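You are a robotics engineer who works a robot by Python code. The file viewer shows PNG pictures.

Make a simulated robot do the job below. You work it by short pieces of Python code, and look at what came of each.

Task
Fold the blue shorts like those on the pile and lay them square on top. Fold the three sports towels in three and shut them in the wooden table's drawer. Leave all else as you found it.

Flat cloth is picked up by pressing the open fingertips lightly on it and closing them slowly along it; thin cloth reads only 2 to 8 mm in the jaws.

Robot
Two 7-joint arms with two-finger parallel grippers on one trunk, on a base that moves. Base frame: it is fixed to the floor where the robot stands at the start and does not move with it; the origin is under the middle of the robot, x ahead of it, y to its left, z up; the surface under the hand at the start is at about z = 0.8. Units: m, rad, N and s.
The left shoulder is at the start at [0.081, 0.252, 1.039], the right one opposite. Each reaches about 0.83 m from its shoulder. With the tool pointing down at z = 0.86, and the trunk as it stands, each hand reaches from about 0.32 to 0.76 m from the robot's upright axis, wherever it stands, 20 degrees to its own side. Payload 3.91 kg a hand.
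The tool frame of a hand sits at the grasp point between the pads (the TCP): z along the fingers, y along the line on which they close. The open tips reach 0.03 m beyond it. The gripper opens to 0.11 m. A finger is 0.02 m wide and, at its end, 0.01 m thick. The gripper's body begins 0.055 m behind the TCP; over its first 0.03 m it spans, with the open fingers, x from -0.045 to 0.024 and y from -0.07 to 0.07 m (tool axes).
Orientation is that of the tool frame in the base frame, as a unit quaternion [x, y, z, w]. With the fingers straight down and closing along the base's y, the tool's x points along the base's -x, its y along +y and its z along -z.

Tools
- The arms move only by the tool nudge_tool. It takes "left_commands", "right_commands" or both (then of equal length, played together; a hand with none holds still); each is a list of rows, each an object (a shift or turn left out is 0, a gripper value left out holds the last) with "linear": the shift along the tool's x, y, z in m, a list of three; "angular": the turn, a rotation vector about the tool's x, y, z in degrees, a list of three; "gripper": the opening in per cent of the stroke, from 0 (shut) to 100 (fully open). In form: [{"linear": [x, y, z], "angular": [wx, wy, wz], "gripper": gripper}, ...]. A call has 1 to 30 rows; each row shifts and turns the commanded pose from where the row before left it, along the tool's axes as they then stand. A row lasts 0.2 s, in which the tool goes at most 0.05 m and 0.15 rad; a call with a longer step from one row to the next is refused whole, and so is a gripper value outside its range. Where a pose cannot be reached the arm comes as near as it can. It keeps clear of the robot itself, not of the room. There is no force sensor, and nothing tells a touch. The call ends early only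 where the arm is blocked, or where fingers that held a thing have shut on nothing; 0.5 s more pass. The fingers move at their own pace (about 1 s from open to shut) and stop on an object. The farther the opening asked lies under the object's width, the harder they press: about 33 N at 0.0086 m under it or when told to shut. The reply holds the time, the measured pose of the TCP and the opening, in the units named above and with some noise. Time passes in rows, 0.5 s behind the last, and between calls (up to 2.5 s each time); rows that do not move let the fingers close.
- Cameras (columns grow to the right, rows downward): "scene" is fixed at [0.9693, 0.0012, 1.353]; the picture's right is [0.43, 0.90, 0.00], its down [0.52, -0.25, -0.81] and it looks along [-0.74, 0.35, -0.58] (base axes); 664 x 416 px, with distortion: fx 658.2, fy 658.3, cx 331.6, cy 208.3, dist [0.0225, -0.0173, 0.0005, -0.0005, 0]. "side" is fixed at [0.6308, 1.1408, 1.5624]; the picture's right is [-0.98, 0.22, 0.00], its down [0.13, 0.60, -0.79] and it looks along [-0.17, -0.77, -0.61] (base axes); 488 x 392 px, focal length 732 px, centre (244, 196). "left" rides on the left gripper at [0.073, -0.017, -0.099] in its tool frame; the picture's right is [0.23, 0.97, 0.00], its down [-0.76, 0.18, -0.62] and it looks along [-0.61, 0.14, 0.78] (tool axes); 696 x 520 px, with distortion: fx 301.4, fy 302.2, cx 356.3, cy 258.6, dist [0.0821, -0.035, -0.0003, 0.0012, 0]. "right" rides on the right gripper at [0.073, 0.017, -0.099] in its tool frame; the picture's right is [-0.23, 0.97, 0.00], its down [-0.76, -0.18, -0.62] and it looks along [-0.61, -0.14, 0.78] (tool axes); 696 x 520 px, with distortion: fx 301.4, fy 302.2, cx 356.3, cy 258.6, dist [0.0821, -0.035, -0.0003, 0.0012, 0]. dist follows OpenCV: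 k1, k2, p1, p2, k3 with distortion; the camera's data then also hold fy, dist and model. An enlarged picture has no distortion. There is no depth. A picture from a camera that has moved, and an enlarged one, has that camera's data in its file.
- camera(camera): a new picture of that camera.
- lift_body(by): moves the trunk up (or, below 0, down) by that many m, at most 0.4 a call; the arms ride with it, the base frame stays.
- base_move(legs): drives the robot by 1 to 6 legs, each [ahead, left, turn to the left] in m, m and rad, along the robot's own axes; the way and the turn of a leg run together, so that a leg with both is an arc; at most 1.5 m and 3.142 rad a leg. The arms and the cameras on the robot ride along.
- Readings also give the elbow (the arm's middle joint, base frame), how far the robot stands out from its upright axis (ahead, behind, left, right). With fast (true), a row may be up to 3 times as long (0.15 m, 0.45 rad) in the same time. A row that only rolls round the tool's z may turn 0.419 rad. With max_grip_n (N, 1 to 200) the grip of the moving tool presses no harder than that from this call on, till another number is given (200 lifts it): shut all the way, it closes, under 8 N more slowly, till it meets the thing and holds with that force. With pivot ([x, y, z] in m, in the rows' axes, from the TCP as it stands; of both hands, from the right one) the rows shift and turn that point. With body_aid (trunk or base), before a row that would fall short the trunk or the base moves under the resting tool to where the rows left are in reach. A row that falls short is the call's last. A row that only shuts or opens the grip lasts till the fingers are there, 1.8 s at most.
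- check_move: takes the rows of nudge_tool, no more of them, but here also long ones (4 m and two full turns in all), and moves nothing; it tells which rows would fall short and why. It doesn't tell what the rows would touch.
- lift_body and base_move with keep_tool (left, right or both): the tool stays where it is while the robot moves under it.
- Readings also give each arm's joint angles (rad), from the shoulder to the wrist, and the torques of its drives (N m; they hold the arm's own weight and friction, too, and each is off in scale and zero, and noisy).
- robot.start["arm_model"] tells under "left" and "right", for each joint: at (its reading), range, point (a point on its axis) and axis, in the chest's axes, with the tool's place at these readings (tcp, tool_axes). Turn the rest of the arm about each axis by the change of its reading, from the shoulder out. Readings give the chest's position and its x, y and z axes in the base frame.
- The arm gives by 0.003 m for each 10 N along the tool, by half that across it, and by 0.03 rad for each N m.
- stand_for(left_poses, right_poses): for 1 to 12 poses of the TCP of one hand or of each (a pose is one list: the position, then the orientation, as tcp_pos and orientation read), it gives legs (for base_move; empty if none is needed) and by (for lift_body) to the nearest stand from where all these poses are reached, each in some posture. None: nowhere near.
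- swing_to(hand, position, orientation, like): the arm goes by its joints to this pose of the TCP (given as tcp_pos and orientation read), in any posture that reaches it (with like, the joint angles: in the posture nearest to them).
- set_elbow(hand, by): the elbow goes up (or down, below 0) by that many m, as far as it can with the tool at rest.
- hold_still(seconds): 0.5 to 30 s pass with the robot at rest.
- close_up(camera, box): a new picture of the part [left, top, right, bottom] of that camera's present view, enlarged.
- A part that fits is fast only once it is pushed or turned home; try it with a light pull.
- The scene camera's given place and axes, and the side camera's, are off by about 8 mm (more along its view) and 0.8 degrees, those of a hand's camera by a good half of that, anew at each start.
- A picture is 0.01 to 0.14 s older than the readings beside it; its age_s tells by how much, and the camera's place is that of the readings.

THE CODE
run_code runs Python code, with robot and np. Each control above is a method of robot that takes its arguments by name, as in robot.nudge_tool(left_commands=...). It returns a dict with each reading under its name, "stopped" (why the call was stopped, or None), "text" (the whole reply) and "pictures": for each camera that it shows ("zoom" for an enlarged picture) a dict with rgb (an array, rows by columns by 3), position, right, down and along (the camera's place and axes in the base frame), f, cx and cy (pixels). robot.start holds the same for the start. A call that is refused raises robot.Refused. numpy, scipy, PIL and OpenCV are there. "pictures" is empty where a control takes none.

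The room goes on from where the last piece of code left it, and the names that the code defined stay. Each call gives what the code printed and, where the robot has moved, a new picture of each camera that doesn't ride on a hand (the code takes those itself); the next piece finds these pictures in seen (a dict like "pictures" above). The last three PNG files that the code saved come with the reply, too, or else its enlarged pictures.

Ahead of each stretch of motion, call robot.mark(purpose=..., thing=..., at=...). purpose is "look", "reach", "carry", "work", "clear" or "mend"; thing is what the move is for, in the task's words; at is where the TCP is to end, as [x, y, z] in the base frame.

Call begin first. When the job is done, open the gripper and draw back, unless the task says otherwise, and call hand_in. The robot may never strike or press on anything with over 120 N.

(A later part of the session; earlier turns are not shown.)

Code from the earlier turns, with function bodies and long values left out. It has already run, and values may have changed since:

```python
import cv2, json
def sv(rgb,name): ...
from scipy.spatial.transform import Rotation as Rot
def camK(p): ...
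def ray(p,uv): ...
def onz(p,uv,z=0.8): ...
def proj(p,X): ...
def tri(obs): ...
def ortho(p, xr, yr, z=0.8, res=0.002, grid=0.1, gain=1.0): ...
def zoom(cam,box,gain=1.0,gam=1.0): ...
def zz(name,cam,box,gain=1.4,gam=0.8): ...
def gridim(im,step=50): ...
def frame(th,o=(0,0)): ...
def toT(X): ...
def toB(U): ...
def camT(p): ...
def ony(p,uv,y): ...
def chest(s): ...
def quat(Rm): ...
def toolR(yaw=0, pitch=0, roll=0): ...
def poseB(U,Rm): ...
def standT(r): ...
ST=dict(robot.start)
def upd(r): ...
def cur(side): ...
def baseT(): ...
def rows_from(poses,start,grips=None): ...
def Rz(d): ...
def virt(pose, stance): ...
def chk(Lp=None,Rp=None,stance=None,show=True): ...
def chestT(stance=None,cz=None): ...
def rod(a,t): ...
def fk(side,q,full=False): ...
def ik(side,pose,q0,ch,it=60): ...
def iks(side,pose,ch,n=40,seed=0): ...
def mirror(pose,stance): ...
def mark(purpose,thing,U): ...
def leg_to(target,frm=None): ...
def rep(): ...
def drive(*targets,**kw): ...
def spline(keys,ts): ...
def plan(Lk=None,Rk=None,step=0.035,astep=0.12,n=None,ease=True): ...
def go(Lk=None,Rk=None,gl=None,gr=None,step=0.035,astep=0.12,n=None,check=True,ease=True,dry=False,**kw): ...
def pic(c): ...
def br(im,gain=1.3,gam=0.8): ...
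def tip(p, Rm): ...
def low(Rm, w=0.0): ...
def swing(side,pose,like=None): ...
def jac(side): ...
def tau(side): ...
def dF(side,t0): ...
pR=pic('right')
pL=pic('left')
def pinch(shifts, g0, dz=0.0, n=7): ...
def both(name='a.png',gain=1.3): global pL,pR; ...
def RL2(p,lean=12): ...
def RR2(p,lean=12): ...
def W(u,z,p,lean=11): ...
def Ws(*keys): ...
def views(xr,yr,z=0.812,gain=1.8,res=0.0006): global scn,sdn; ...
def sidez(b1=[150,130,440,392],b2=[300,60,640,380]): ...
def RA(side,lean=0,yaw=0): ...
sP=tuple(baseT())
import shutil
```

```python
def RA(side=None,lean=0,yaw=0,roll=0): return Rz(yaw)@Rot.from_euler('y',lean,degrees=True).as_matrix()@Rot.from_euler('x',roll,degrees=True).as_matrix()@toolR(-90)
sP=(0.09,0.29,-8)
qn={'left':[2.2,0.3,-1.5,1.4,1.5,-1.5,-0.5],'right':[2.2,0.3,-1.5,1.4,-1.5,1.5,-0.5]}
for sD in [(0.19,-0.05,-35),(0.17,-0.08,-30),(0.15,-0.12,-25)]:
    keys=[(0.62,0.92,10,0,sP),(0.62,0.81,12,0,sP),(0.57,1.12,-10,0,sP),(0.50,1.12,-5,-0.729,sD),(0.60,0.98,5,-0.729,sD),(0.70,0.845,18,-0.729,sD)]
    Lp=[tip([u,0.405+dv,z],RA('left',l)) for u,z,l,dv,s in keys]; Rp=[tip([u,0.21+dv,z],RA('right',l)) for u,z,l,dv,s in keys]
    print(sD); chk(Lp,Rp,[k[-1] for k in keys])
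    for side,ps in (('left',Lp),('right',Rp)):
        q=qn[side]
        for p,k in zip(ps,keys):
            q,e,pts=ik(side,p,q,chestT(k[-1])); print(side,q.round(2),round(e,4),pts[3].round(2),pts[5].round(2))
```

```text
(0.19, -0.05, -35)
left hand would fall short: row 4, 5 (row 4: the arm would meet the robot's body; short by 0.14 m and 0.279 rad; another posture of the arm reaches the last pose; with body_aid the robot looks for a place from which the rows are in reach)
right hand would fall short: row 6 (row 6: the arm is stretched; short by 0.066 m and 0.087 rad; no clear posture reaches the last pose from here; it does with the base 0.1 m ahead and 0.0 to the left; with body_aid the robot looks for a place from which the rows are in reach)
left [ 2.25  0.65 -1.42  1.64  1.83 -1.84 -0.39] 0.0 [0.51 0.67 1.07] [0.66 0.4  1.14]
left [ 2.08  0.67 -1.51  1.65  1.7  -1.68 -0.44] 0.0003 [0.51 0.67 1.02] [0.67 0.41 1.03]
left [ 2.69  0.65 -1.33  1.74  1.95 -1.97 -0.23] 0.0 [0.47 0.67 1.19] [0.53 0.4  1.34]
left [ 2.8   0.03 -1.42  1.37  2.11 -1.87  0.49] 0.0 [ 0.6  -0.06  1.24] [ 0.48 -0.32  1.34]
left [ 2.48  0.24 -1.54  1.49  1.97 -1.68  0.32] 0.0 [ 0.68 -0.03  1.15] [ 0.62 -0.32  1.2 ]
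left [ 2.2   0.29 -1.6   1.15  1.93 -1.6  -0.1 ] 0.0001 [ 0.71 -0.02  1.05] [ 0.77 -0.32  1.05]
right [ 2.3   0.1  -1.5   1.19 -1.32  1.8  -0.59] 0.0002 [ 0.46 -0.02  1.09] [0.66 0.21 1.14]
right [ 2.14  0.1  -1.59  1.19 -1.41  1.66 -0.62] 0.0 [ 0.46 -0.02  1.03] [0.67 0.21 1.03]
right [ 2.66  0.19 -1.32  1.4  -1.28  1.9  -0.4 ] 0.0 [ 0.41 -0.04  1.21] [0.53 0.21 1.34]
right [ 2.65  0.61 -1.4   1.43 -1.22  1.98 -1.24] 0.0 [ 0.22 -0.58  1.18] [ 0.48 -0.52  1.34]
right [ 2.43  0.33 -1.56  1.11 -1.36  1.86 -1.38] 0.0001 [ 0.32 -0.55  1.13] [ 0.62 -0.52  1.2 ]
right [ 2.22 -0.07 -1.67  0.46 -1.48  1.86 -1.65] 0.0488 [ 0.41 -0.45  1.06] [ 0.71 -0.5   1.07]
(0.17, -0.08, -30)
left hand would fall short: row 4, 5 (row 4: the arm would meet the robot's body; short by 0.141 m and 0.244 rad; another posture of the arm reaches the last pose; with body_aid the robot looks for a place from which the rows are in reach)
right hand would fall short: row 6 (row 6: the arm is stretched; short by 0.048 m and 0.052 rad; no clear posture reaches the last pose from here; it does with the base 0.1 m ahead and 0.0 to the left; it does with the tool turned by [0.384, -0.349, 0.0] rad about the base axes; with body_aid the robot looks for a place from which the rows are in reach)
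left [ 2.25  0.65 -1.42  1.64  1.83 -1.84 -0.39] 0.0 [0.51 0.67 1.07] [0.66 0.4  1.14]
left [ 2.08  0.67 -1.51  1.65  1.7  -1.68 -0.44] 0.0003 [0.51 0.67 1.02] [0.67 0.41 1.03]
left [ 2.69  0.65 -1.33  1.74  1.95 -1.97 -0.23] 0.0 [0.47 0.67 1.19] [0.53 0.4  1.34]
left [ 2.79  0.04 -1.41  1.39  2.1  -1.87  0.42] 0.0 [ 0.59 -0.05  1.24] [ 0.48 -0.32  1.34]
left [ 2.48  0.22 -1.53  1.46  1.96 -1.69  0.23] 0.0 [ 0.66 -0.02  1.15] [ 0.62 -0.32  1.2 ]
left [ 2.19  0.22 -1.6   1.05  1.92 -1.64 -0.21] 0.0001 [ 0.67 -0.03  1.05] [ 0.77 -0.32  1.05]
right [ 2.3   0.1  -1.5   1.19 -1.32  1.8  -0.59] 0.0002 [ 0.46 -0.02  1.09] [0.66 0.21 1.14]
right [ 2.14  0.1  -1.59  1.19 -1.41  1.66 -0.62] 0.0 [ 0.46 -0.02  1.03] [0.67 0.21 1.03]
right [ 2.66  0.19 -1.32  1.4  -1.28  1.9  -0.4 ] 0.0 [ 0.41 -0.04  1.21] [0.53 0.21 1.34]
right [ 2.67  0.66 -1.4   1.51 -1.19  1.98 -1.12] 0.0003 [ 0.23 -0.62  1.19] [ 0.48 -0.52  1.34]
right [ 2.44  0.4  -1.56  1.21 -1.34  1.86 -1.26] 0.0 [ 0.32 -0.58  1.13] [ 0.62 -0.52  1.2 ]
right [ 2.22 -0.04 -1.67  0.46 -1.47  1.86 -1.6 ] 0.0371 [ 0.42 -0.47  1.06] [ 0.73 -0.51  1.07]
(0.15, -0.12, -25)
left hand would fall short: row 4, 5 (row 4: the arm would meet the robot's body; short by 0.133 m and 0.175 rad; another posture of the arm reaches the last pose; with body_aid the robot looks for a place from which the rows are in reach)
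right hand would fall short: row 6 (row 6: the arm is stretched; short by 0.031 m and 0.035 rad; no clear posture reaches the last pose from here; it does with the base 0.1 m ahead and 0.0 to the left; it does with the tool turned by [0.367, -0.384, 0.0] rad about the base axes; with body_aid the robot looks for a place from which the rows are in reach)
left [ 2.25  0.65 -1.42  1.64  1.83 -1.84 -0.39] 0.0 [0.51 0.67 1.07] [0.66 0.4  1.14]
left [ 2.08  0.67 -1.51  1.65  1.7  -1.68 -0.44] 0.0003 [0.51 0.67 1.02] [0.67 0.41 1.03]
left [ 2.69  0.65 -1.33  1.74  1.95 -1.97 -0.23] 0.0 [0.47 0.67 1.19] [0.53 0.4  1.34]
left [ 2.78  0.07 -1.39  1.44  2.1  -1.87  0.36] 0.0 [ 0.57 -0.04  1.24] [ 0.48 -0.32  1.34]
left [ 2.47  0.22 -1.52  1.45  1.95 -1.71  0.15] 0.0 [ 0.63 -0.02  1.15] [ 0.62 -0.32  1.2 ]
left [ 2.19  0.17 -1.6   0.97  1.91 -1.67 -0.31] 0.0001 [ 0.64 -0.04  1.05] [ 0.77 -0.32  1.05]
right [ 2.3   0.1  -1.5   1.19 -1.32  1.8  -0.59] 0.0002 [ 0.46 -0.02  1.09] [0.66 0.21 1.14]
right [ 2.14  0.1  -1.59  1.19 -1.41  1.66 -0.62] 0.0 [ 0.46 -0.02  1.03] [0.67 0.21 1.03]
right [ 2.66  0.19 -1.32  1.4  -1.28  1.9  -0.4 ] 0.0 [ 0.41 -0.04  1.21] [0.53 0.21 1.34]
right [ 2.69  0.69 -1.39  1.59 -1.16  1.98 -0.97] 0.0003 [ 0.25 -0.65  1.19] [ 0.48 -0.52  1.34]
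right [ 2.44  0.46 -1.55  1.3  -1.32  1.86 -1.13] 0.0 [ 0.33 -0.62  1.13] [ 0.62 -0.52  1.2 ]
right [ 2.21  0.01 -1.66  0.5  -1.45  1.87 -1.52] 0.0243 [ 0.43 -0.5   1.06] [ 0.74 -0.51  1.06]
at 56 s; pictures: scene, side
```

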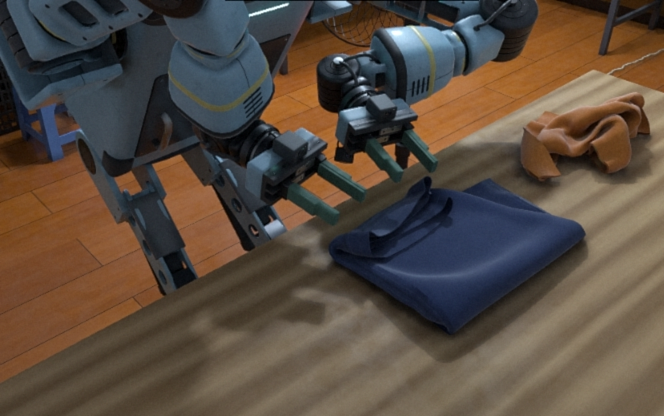

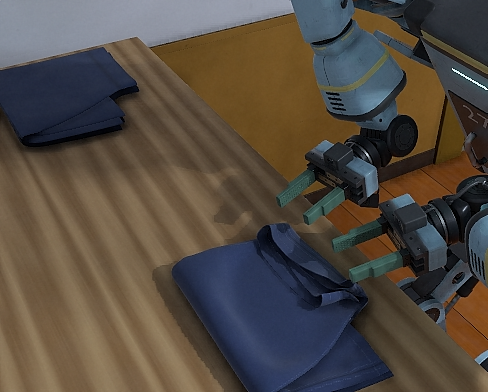

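```python
robot_state=ST
def RA(lean=0,yaw=0,roll=-12): return Rz(yaw)@Rot.from_euler('y',lean,degrees=True).as_matrix()@Rot.from_euler('x',roll,degrees=True).as_matrix()@toolR(-90)
print(RA(0)[:,2])
def PK(u,z,l,dv,yaw=0,vl=0.405,vr=0.215):
    c=np.array([u,(vl+vr)/2+dv,z]); h=Rz(yaw)@np.array([0,(vl-vr)/2,0])
    return tip(c+h,RA(l,yaw)),tip(c-h,RA(l,yaw))
a,b=PK(0.70,0.845,15,-0.729)
r=robot.stand_for(left_poses=[poseB(*a)],right_poses=[poseB(*b)]); print(standT(r))
sP=(0.09,0.30,-8)
for sD1,sD2 in [((0.02,-0.06,-25),(0.20,-0.12,-25)),((0.0,-0.10,-20),(0.20,-0.14,-20)),((0.03,-0.02,-30),(0.20,-0.09,-30))]:
    keys=[(0.62,0.81,12,0,sP),(0.60,1.12,-10,0,sP),(0.49,1.12,-10,-0.729,sD1),(0.59,0.98,0,-0.729,sD1),(0.59,0.98,0,-0.729,sD2),(0.70,0.845,15,-0.729,sD2)]
    PP=[PK(*k[:4]) for k in keys]; Lp=[p[0] for p in PP]; Rp=[p[1] for p in PP]
    print(sD1,sD2); chk(Lp,Rp,[k[-1] for k in keys])
    for side,ps in (('left',Lp),('right',Rp)):
        q=qn[side]
        for p,k in zip(ps,keys):
            q,e,pts=ik(side,p,q,chestT(k[-1])); print(side,q.round(2),round(e,4),pts[3].round(2),pts[5].round(2))
```

```text
[ 0.         -0.20791169 -0.9781476 ]
(array([ 0.269, -0.261]), 1.0, 0.0, [[0.3, -0.525, 0.0]])
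(0.02, -0.06, -25) (0.2, -0.12, -25)
every row is in reach
left [ 2.01  0.75 -1.44  1.69  1.76 -1.53 -0.48] 0.0 [0.49 0.71 1.01] [0.66 0.45 1.02]
left [ 2.56  0.69 -1.2   1.69  1.9  -1.87 -0.31] 0.0 [0.48 0.69 1.16] [0.56 0.45 1.33]
left [ 2.64  0.06 -1.35  1.18  1.76 -1.77  0.04] 0.0002 [0.46 0.   1.2 ] [ 0.45 -0.28  1.33]
left [ 2.37  0.12 -1.43  1.01  1.71 -1.62 -0.21] 0.0001 [0.5  0.01 1.12] [ 0.59 -0.28  1.2 ]
left [ 2.4   0.3  -1.37  1.83  1.78 -1.58  0.44] 0.0 [0.69 0.   1.13] [ 0.59 -0.28  1.2 ]
left [ 2.09  0.38 -1.45  1.46  1.77 -1.47 -0.03] 0.0001 [0.71 0.03 1.03] [ 0.76 -0.28  1.05]
right [ 2.17 -0.01 -1.68  1.1  -1.46  1.78 -0.62] 0.0 [0.47 0.03 1.04] [0.66 0.26 1.02]
right [ 2.73  0.05 -1.47  1.19 -1.33  1.98 -0.54] 0.0 [0.41 0.01 1.23] [0.56 0.26 1.33]
right [ 2.66  0.43 -1.5   1.15 -1.52  1.9  -1.29] 0.0002 [ 0.19 -0.54  1.19] [ 0.45 -0.47  1.33]
right [ 2.41 -0.05 -1.64  0.31 -1.62  1.77 -1.69] 0.0002 [ 0.29 -0.42  1.12] [ 0.59 -0.47  1.2 ]
right [ 2.47  0.6  -1.53  1.73 -1.44  1.88 -0.88] 0.0 [ 0.35 -0.65  1.13] [ 0.59 -0.47  1.2 ]
right [ 2.23  0.15 -1.7   0.94 -1.55  1.83 -1.27] 0.0 [ 0.46 -0.54  1.06] [ 0.76 -0.47  1.05]
(0.0, -0.1, -20) (0.2, -0.14, -20)
every row is in reach
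left [ 2.01  0.75 -1.44  1.69  1.76 -1.53 -0.48] 0.0 [0.49 0.71 1.01] [0.66 0.45 1.02]
left [ 2.56  0.69 -1.2   1.69  1.9  -1.87 -0.31] 0.0 [0.48 0.69 1.16] [0.56 0.45 1.33]
left [ 2.63  0.06 -1.34  1.18  1.77 -1.76 -0.04] 0.0002 [0.43 0.   1.2 ] [ 0.45 -0.28  1.33]
left [ 2.37  0.07 -1.42  0.93  1.71 -1.63 -0.32] 0.0001 [ 0.46 -0.01  1.12] [ 0.59 -0.28  1.2 ]
left [ 2.4   0.25 -1.36  1.81  1.79 -1.57  0.38] 0.0 [0.68 0.01 1.13] [ 0.59 -0.28  1.2 ]
left [ 2.1   0.3  -1.45  1.41  1.78 -1.48 -0.09] 0.0001 [0.69 0.02 1.03] [ 0.76 -0.28  1.05]
right [ 2.17 -0.01 -1.68  1.1  -1.46  1.78 -0.62] 0.0 [0.47 0.03 1.04] [0.66 0.26 1.02]
right [ 2.73  0.05 -1.47  1.19 -1.33  1.98 -0.54] 0.0 [0.41 0.01 1.23] [0.56 0.26 1.33]
right [ 2.67  0.47 -1.5   1.23 -1.5   1.93 -1.17] 0.0002 [ 0.2  -0.57  1.2 ] [ 0.45 -0.47  1.33]
right [ 2.42  0.1  -1.64  0.58 -1.6   1.8  -1.48] 0.0 [ 0.29 -0.48  1.13] [ 0.59 -0.47  1.2 ]
right [ 2.49  0.69 -1.53  1.84 -1.4   1.9  -0.78] 0.0 [ 0.37 -0.67  1.13] [ 0.59 -0.47  1.2 ]
right [ 2.24  0.3  -1.7   1.14 -1.53  1.84 -1.13] 0.0001 [ 0.47 -0.58  1.07] [ 0.76 -0.47  1.05]
(0.03, -0.02, -30) (0.2, -0.09, -30)
right hand would fall short: row 4 (row 4: the arm is stretched; short by 0.04 m and 0.035 rad; another posture of the arm reaches the last pose; with body_aid the robot looks for a place from which the rows are in reach)
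left [ 2.01  0.75 -1.44  1.69  1.76 -1.53 -0.48] 0.0 [0.49 0.71 1.01] [0.66 0.45 1.02]
left [ 2.56  0.69 -1.2   1.69  1.9  -1.87 -0.31] 0.0 [0.48 0.69 1.16] [0.56 0.45 1.33]
left [ 2.65  0.05 -1.37  1.14  1.74 -1.78  0.08] 0.0 [0.47 0.   1.2 ] [ 0.45 -0.28  1.33]
left [ 2.37  0.14 -1.44  1.    1.7  -1.61 -0.15] 0.0001 [0.51 0.01 1.12] [ 0.59 -0.28  1.2 ]
left [ 2.4   0.33 -1.38  1.81  1.77 -1.58  0.48] 0.0 [ 0.71 -0.    1.13] [ 0.59 -0.28  1.2 ]
left [ 2.09  0.43 -1.44  1.47  1.76 -1.46  0.01] 0.0001 [0.72 0.03 1.03] [ 0.76 -0.28  1.05]
right [ 2.17 -0.01 -1.68  1.1  -1.46  1.78 -0.62] 0.0 [0.47 0.03 1.04] [0.66 0.26 1.02]
right [ 2.73  0.05 -1.47  1.19 -1.33  1.98 -0.54] 0.0 [0.41 0.01 1.23] [0.56 0.26 1.33]
right [ 2.64  0.34 -1.51  0.98 -1.54  1.86 -1.45] 0.0 [ 0.18 -0.49  1.2 ] [ 0.45 -0.47  1.33]
right [ 2.41  0.   -1.62  0.46 -1.63  1.75 -1.67] 0.0219 [ 0.27 -0.41  1.12] [ 0.56 -0.46  1.19]
right [ 2.46  0.51 -1.53  1.6  -1.48  1.86 -1.02] 0.0002 [ 0.32 -0.61  1.13] [ 0.59 -0.47  1.2 ]
right [ 2.22 -0.02 -1.71  0.65 -1.59  1.82 -1.48] 0.0001 [ 0.45 -0.48  1.06] [ 0.76 -0.47  1.05]
at 56 s; pictures: scene, side
```

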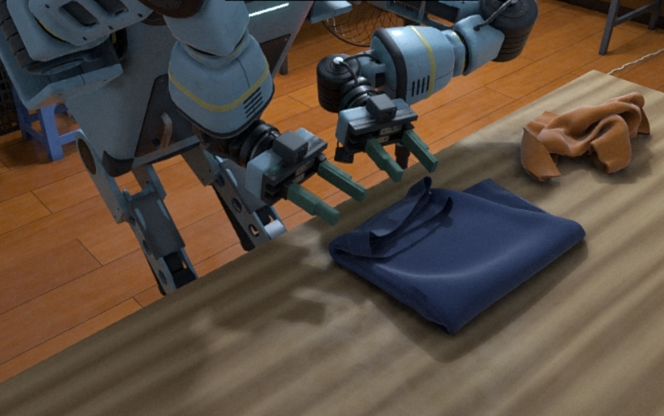

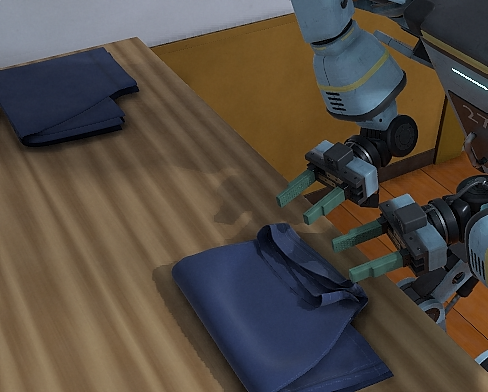

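```python
sP=(0.09,0.30,-8)
aL,aR=PK(0.615,0.915,10,0)
mark('reach','blue shorts',PK(0.618,0.812,12,0)[0][0])
vL=tip([0.485,0.36,0.94],toolR(-15,52,-11)); vR=tip([0.485,0.17,0.94],toolR(-15,52,5))
go([vL,virt(aL,sP)],[vR,virt(aR,sP)],dry=True)
r=go([vL,virt(aL,sP)],[vR,virt(aR,sP)],gl=62,gr=62,astep=0.135); rep()
r=drive(sP); rep(); both()
sv(np.hstack([ortho(p,(0.36,0.72),(0.1,0.52),z=0.82,res=0.0006,grid=0.025,gain=1.5) for p in (pL,pR)]),'o.png')
```

```text
CHECK 17 every row is in reach
left err mm [-1.   0.2  0.4] deg 0.27 w 0.0679 N 15
right err mm [-0.8  0.5  0.3] deg 0.28 w 0.0683 N 15
left [0.4647 0.452  0.9443] z [-0.14 -0.23 -0.96] y [ 0.97  0.15 -0.17] w 0.0679 q [ 2.41  0.76 -1.67  1.71  2.02 -1.52 -0.47] elb [0.28 0.72 1.1 ]
right [0.4946 0.2647 0.9442] z [-0.14 -0.23 -0.96] y [ 0.97  0.15 -0.18] w 0.0683 q [ 2.46 -0.   -1.78  1.14 -1.19  1.78 -0.63] elb [0.36 0.04 1.13]
base [-0.04   0.259  0.991] chest [0.022 0.26  1.052] t 59.1 stopped None
left [0.6198 0.4115 0.9438] z [-0.17 -0.21 -0.96] y [ 0.98  0.   -0.18] w 0.0679 q [ 2.41  0.76 -1.67  1.71  2.02 -1.52 -0.47] elb [0.48 0.71 1.1 ]
right [0.6206 0.2208 0.9437] z [-0.17 -0.21 -0.96] y [ 0.98  0.01 -0.17] w 0.0683 q [ 2.46 -0.   -1.78  1.14 -1.19  1.78 -0.63] elb [0.45 0.02 1.13]
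base [ 0.09   0.299 -8.119] chest [0.152 0.29  1.052] t 60.7 stopped None
at 61 s; pictures: scene, side, a.png, o.png
```

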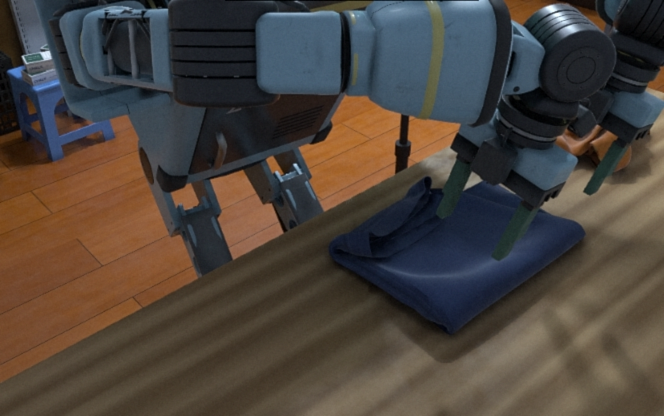

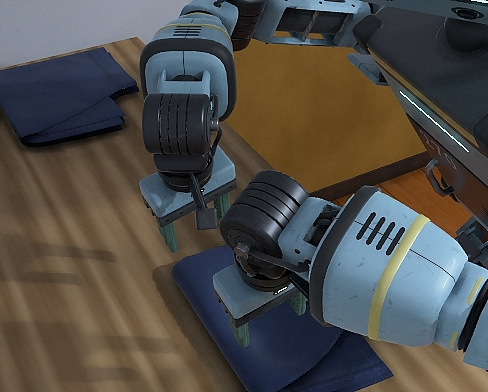

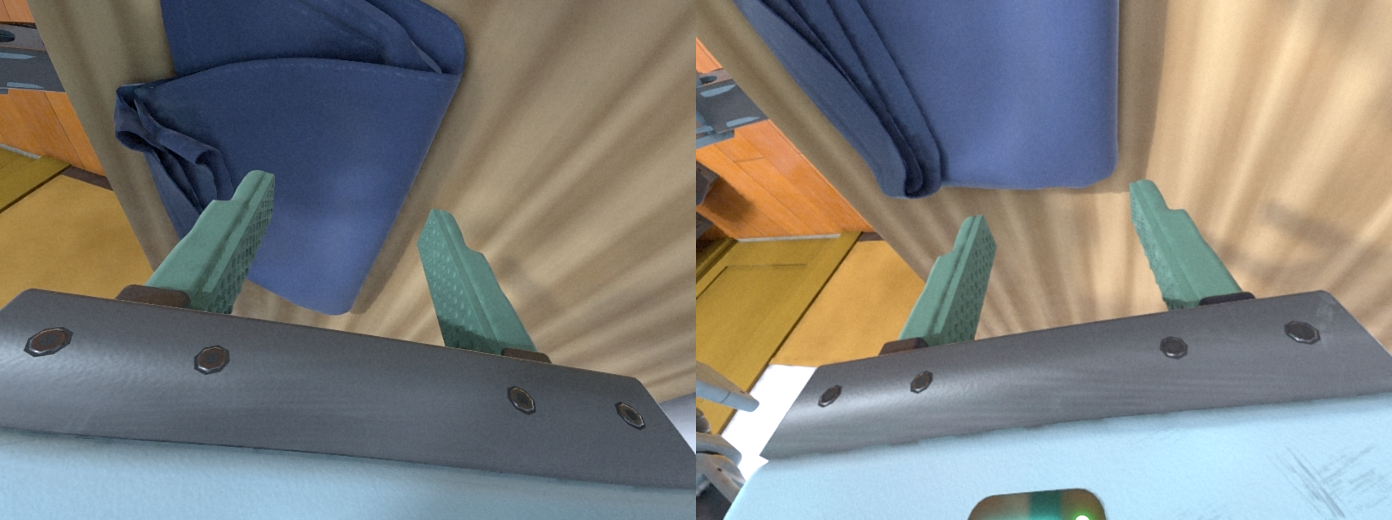

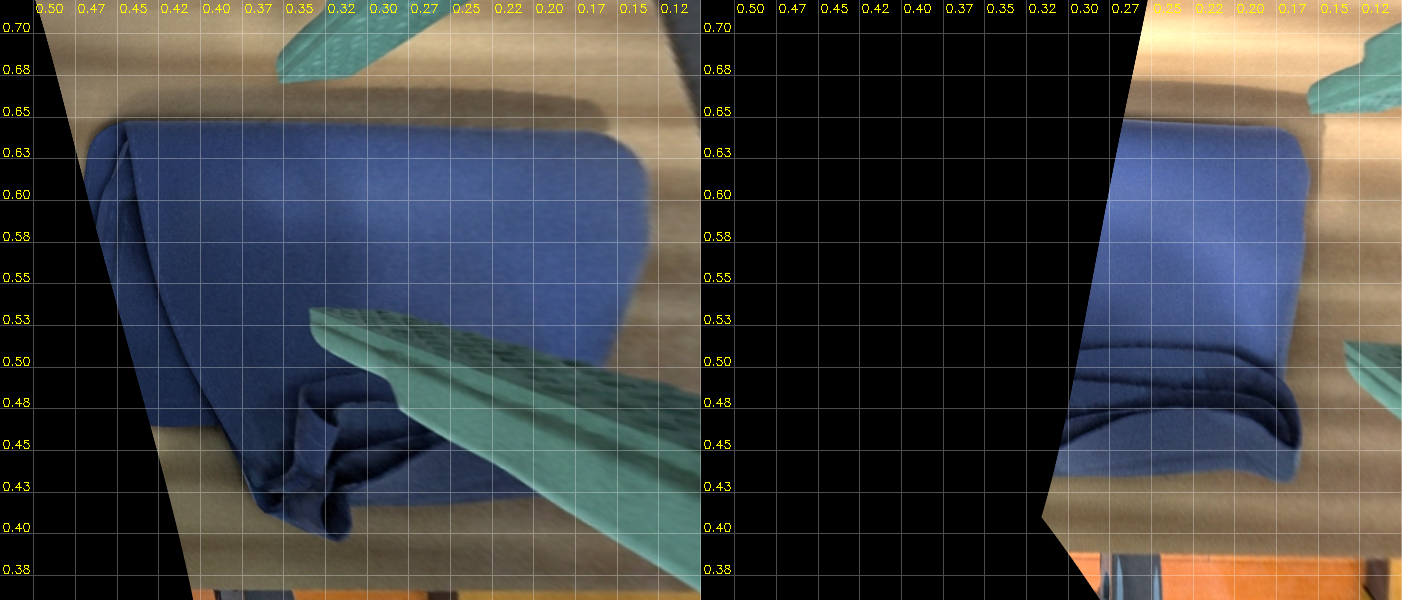

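```python
gl_,gr_=tip([0.638,0.403,0.811],RA(10)),tip([0.636,0.213,0.810],RA(10))
up=lambda p,dz:(p[0]+[0,0,dz],p[1])
t0={s:tau(s) for s in ('left','right')}
r=go([up(gl_,0.05),gl_],[up(gr_,0.05),gr_],gl=56,gr=56,step=0.02)
for s in t0: print(s,dF(s,t0[s]).round(1))
both()
```

```text
left err mm [-0.   0.   1.4] deg 0.12 w 0.0616 N 6
right err mm [-0.4 -0.2  0.8] deg 0.29 w 0.0612 N 6
left [ 1.8 -0.4  0.8]
right [ 2.  -1.1  0.4]
at 62 s; pictures: scene, side, a.png
```

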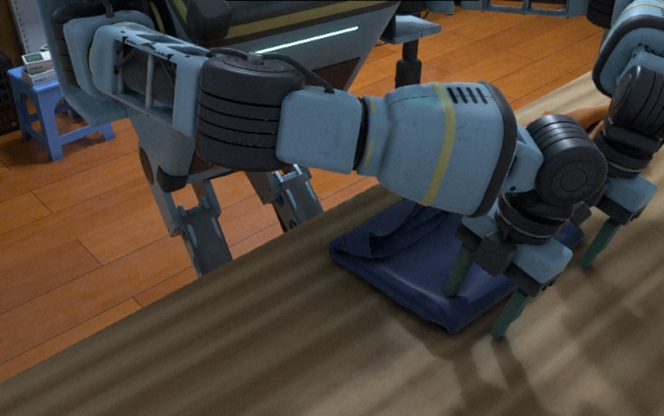

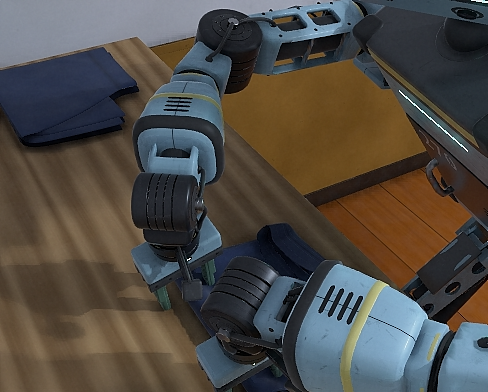

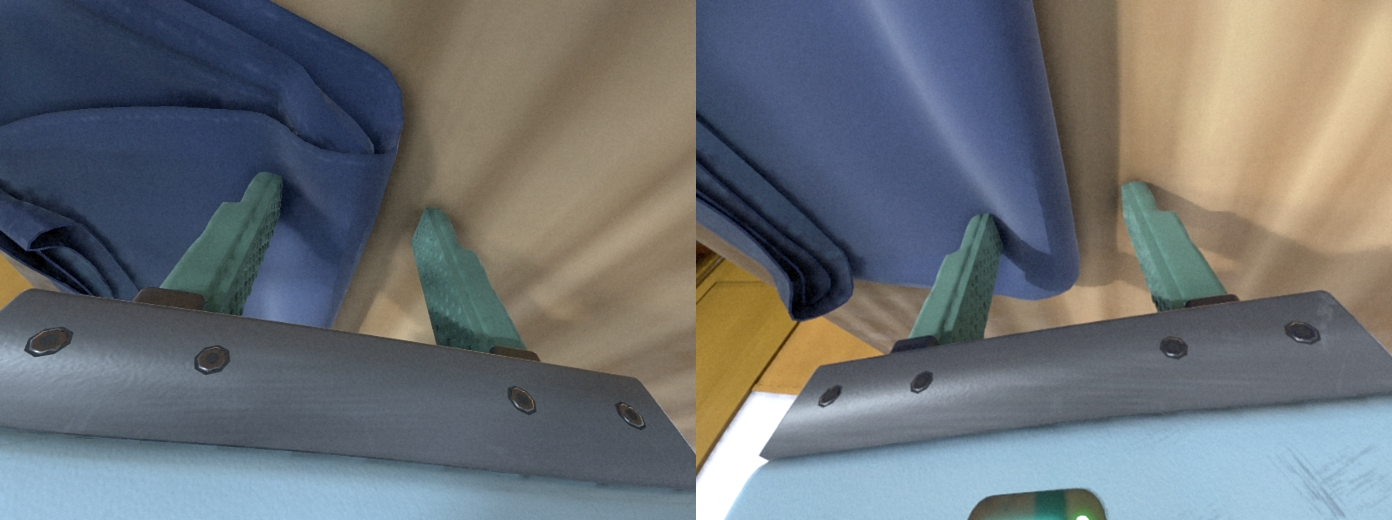

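```python
r=pinch({'left':[-0.024,0,-0.005],'right':[-0.024,0,-0.005]},56,dz=-0.001)
for s in t0: print(s,dF(s,t0[s]).round(1))
both()
```

```text
left err mm [ 1.7 -1.2  6.7] w 0.008 None
right err mm [0.7 1.8 6.7] w 0.0112 None
left [ 6.6 -4.1  9.8]
right [ 4.4  2.8 12.5]
at 65 s; pictures: scene, side, a.png
```

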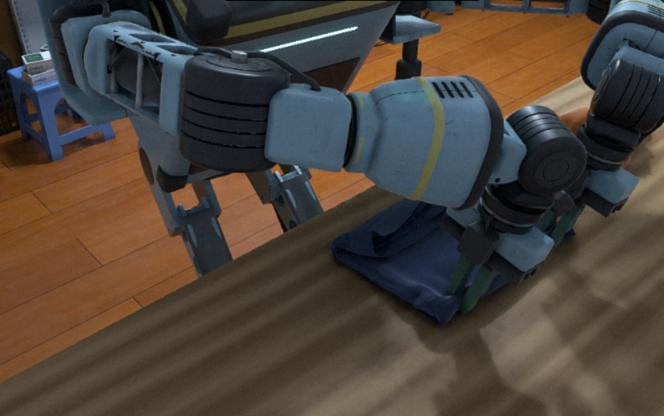

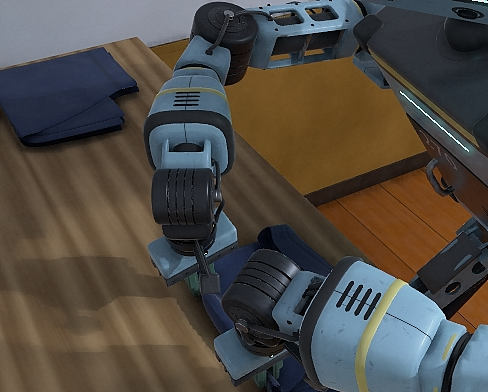

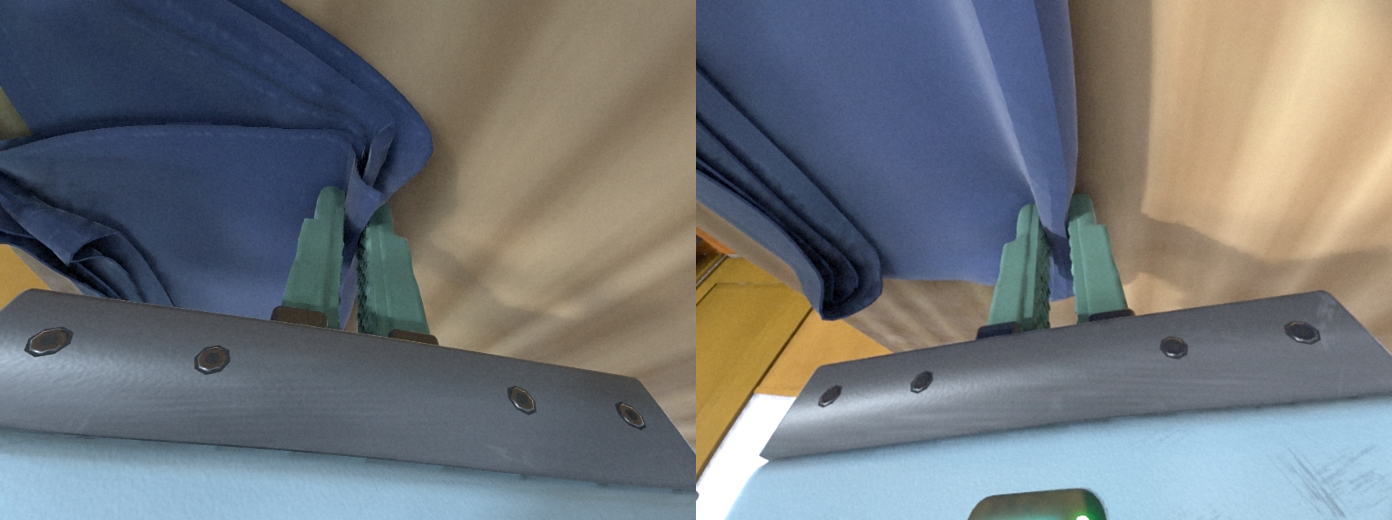

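```python
def PK(u,z,l,dv,yaw=0,vl=0.403,vr=0.213):
    c=np.array([u,(vl+vr)/2+dv,z]); h=Rz(yaw)@np.array([0.001,(vl-vr)/2,0])
    return tip(c+h,RA(l,yaw)),tip(c-h,RA(l,yaw))
def PKs(*keys):
    PP=[PK(*k) for k in keys]; return [p[0] for p in PP],[p[1] for p in PP]
mark('carry','blue shorts',PK(0.70,0.845,12,-0.731)[0][0])
r=go(*PKs((0.61,0.88,8,0),(0.595,0.99,0,0),(0.585,1.115,-10,-0.01)),step=0.03); rep(); both()
sidez([100,60,420,392],[280,0,664,380])
```

```text
left err mm [-0.5 -0.7  0.1] deg 0.41 w 0.0073 N 11
right err mm [-0.5  1.3 -0.1] deg 0.24 w 0.0059 N 11
left [0.5804 0.3985 1.144 ] z [ 0.17 -0.21 -0.96] y [ 0.99 -0.01  0.17] w 0.0073 q [ 2.73  0.71 -1.43  1.74  2.02 -1.72 -0.31] elb [0.45 0.7  1.19]
right [0.5784 0.2106 1.1438] z [ 0.17 -0.2  -0.96] y [0.98 0.   0.17] w 0.0059 q [ 2.83  0.11 -1.62  1.31 -1.18  1.87 -0.51] elb [ 0.39 -0.01  1.25]
base [ 0.091  0.299 -8.119] chest [0.152 0.29  1.052] t 68.4 stopped None
at 70 s; pictures: scene, side, a.png, b.png
```

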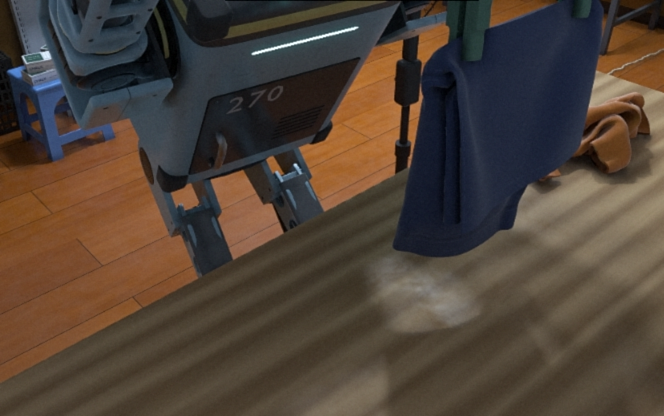

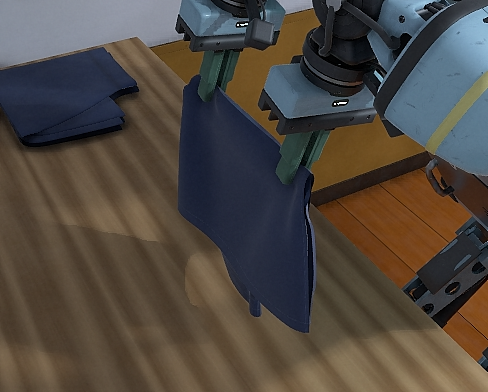

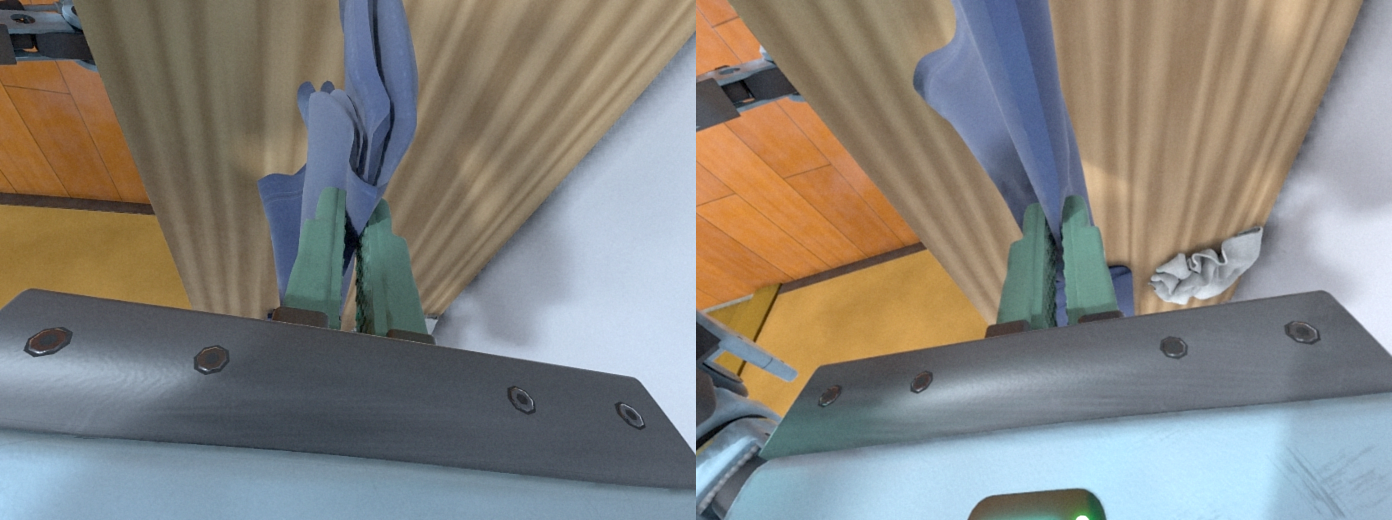

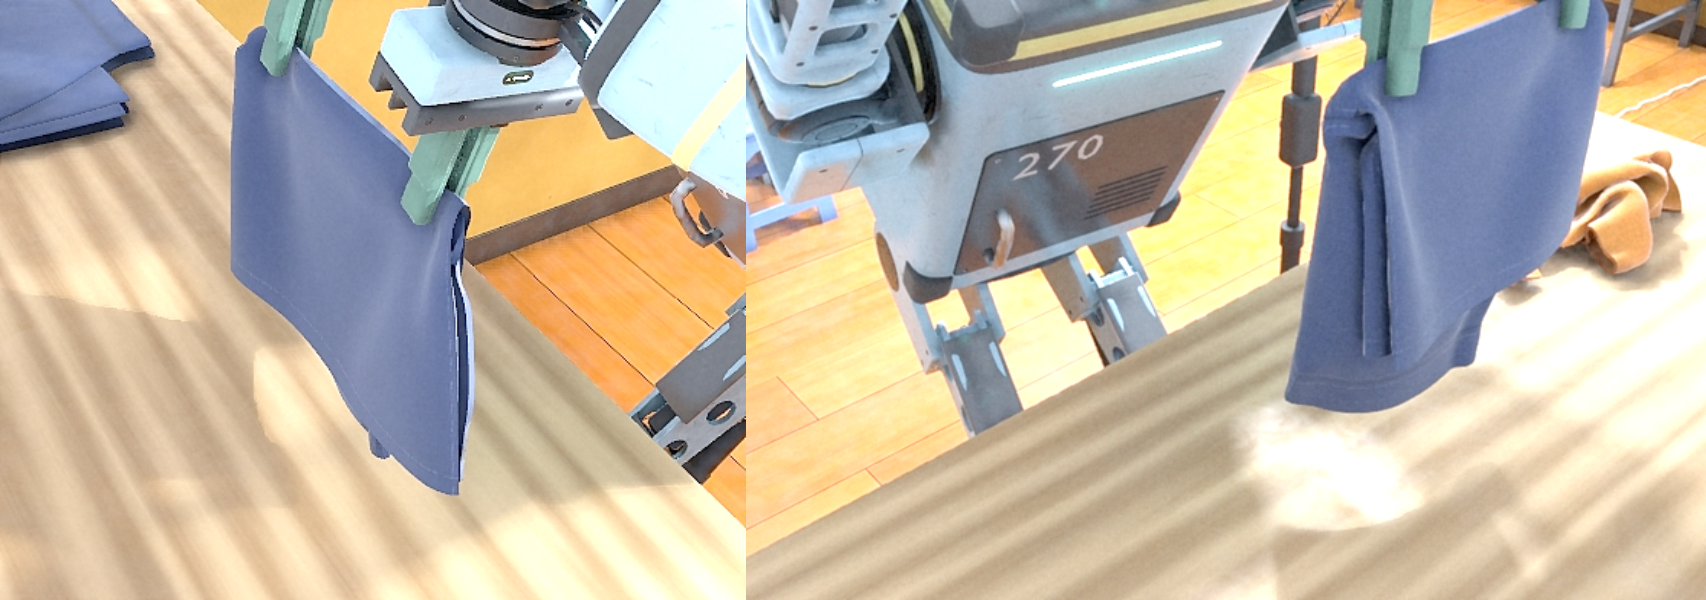

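```python
sdn=pic('side'); scn=pic('scene')
for n,o in {'waist centre':[(scn,(393,248)),(pL,(258,180))],'waist out':[(scn,(511,228)),(sdn,(256,316))],'hem inner':[(scn,(457,226)),(sdn,(178,210))]}.items():
    X,e=tri(o); print(n,X.round(3),np.round(e,3))
sD1=(0.04,-0.06,-26)
hL,hR=PK(0.49,1.12,-10,-0.731)
r=go([virt(hL,sD1)],[virt(hR,sD1)],step=0.025); rep()
```

```text
waist centre [0.516 0.194 0.849] [0. 0.]
waist out [0.591 0.334 0.849] [0.002 0.002]
hem inner [0.621 0.18  0.939] [0.009 0.009]
left err mm [-1.1 -1.2  0.8] deg 0.34 w 0.0073 N 9
right err mm [-0.5 -0.6 -0.4] deg 0.6 w 0.0059 N 9
left [0.5943 0.1861 1.1497] z [ 0.23 -0.15 -0.96] y [0.94 0.3  0.17] w 0.0073 q [ 2.62  0.06 -1.28  1.23  1.72 -1.81  0.11] elb [0.49 0.49 1.2 ]
right [0.6513 0.0052 1.1485] z [ 0.22 -0.14 -0.97] y [0.94 0.3  0.16] w 0.0059 q [ 2.76  0.48 -1.66  1.22 -1.37  1.83 -1.28] elb [ 0.37 -0.12  1.21]
base [ 0.091  0.299 -8.119] chest [0.152 0.29  1.051] t 75.9 stopped None
at 76 s; pictures: scene, side
```

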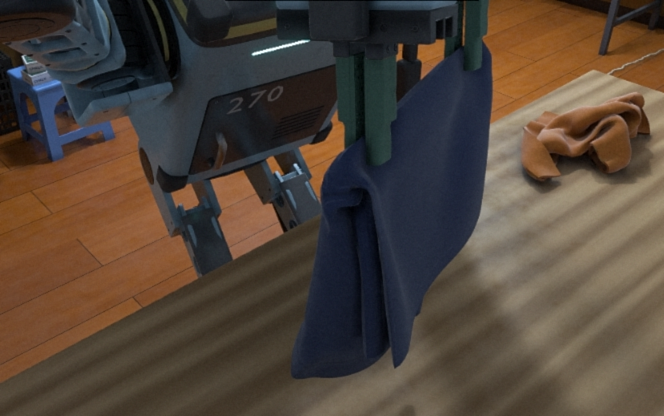

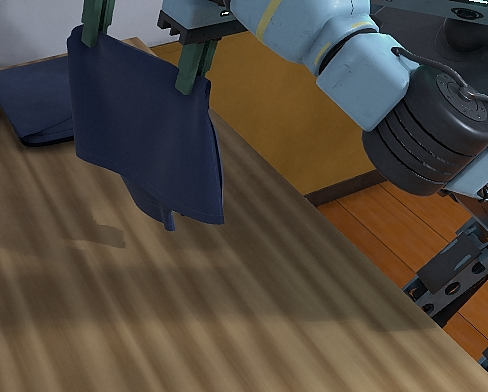

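```python
r=drive(sD1); rep(); both()
sidez([0,0,200,170],[0,200,340,416])
sv(np.hstack([ortho(p,(0.36,0.9),(-0.72,-0.15),z=0.82,res=0.0008,grid=0.025,gain=1.5) for p in (pL,pR)]),'o.png')
```

```text
left [ 0.4848 -0.3258  1.1489] z [ 0.17 -0.21 -0.96] y [0.98 0.   0.17] w 0.0073 q [ 2.62  0.06 -1.28  1.24  1.72 -1.81  0.12] elb [ 0.48 -0.01  1.2 ]
right [ 0.4834 -0.5154  1.1484] z [ 0.17 -0.21 -0.96] y [0.99 0.   0.17] w 0.0059 q [ 2.76  0.48 -1.66  1.23 -1.38  1.83 -1.28] elb [ 0.18 -0.55  1.21]
base [  0.037  -0.069 -25.824] chest [ 0.095 -0.091  1.051] t 81.5 stopped None
at 83 s; pictures: scene, side, a.png, b.png, o.png
```

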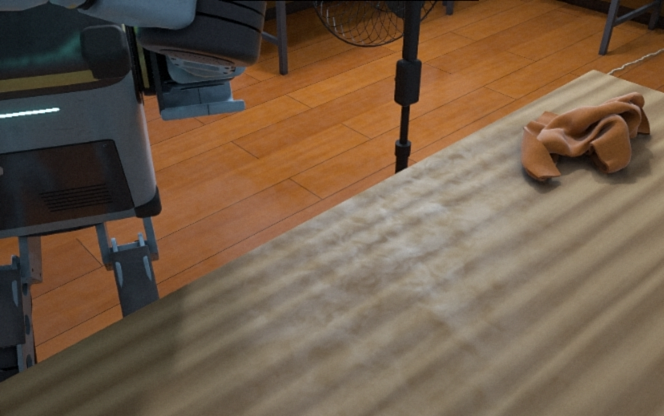

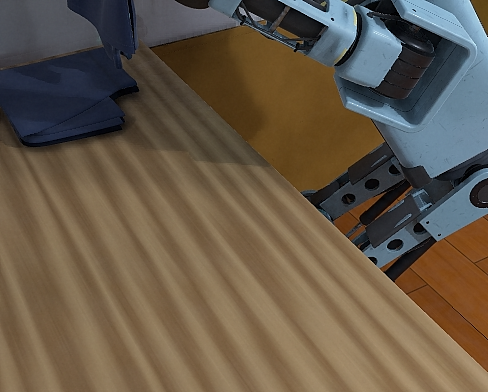

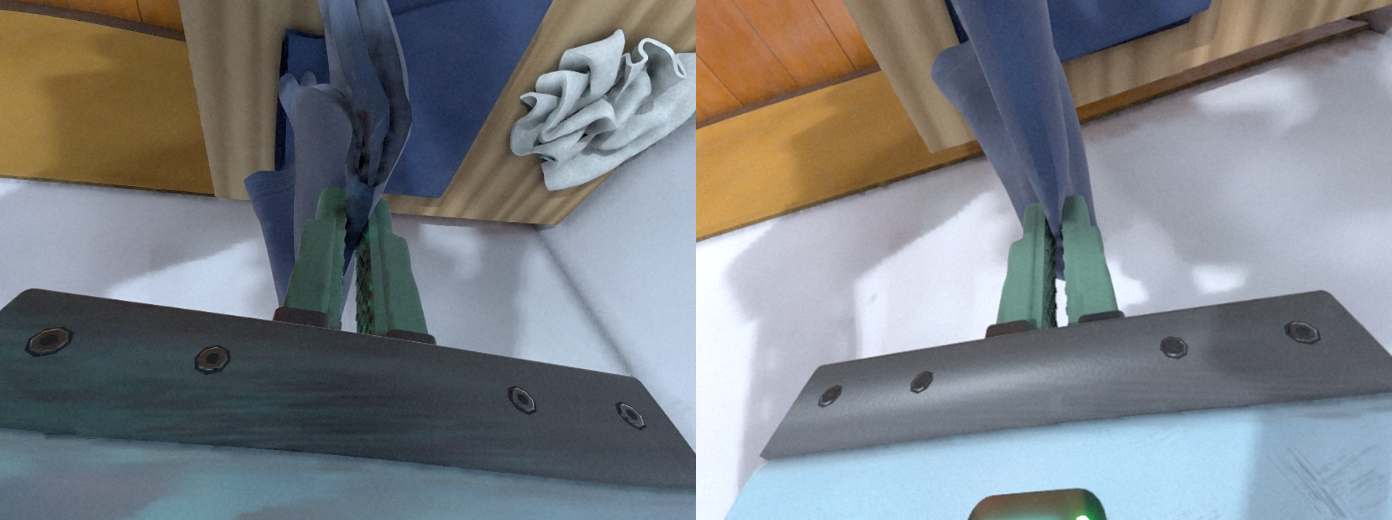

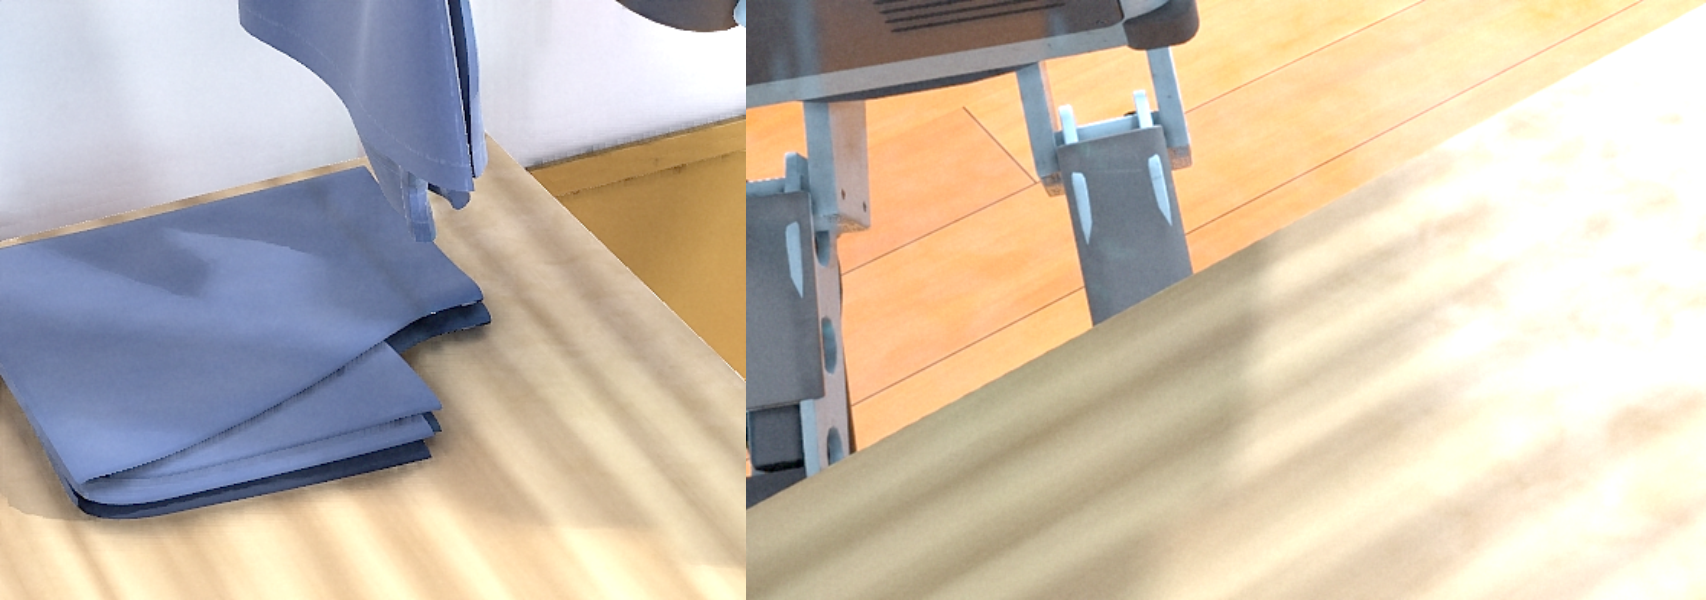

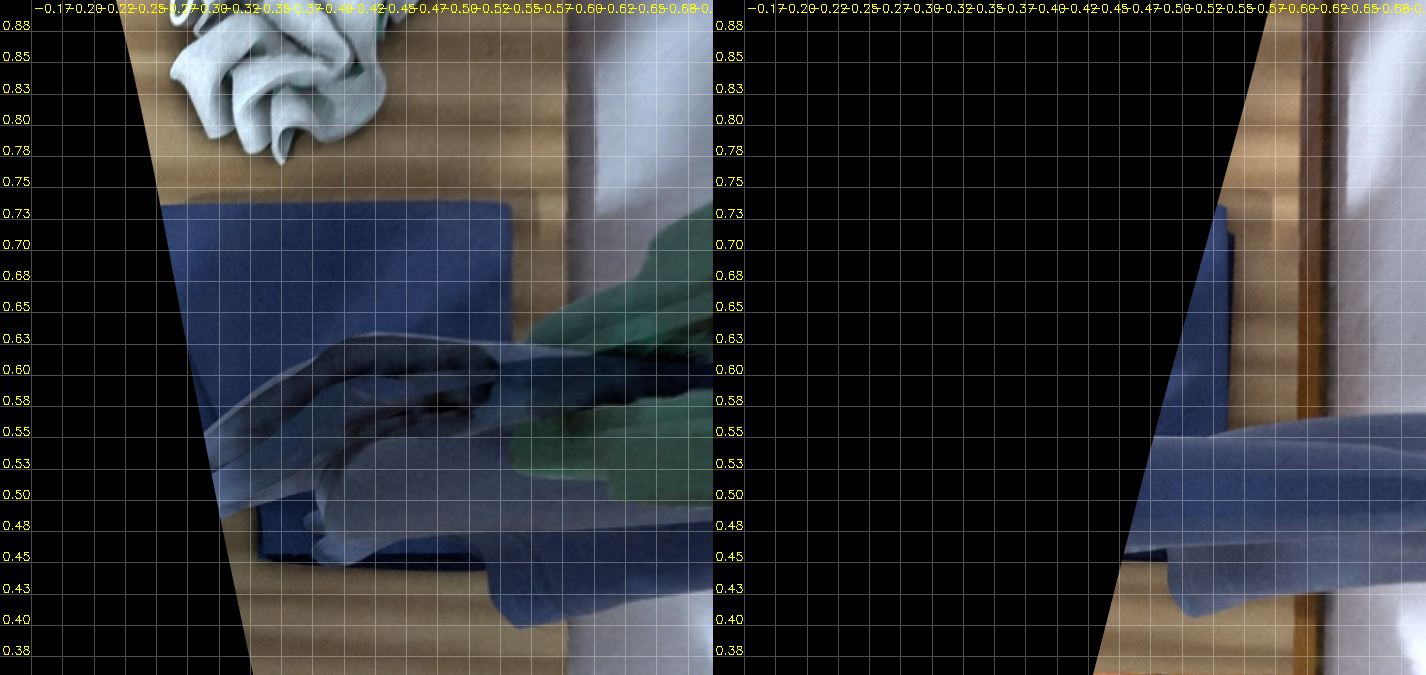

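```python
dv=-0.724
ks=[(0.468,1.10,-8,dv),(0.49,1.06,-6,dv),(0.565,0.99,-3,dv)]
go(*PKs(*ks),dry=True)
r=go(*PKs(*ks),step=0.02); rep(); both()
def pilez():
    a=zz('x2','side',[0,0,200,170],1.8,0.7); sv(cv2.resize(a,None,fx=2,fy=2),'b.png')
pilez()
```

```text
CHECK 6 every row is in reach
left err mm [-0.5  0.   0.1] deg 0.39 w 0.0073 N 9
right err mm [-0.7  0.7 -0.7] deg 0.39 w 0.0059 N 9
left [ 0.5639 -0.3147  1.0194] z [ 0.06 -0.21 -0.98] y [1.   0.   0.06] w 0.0073 q [ 2.34  0.19 -1.33  1.29  1.61 -1.68  0.  ] elb [0.53 0.02 1.11]
right [ 0.5618 -0.5041  1.0186] z [ 0.05 -0.2  -0.98] y [ 1.   -0.    0.05] w 0.0059 q [ 2.52  0.27 -1.73  0.99 -1.46  1.71 -1.34] elb [ 0.25 -0.52  1.15]
base [  0.037  -0.069 -25.824] chest [ 0.096 -0.091  1.05 ] t 85.3 stopped None
at 87 s; pictures: scene, side, a.png, b.png
```

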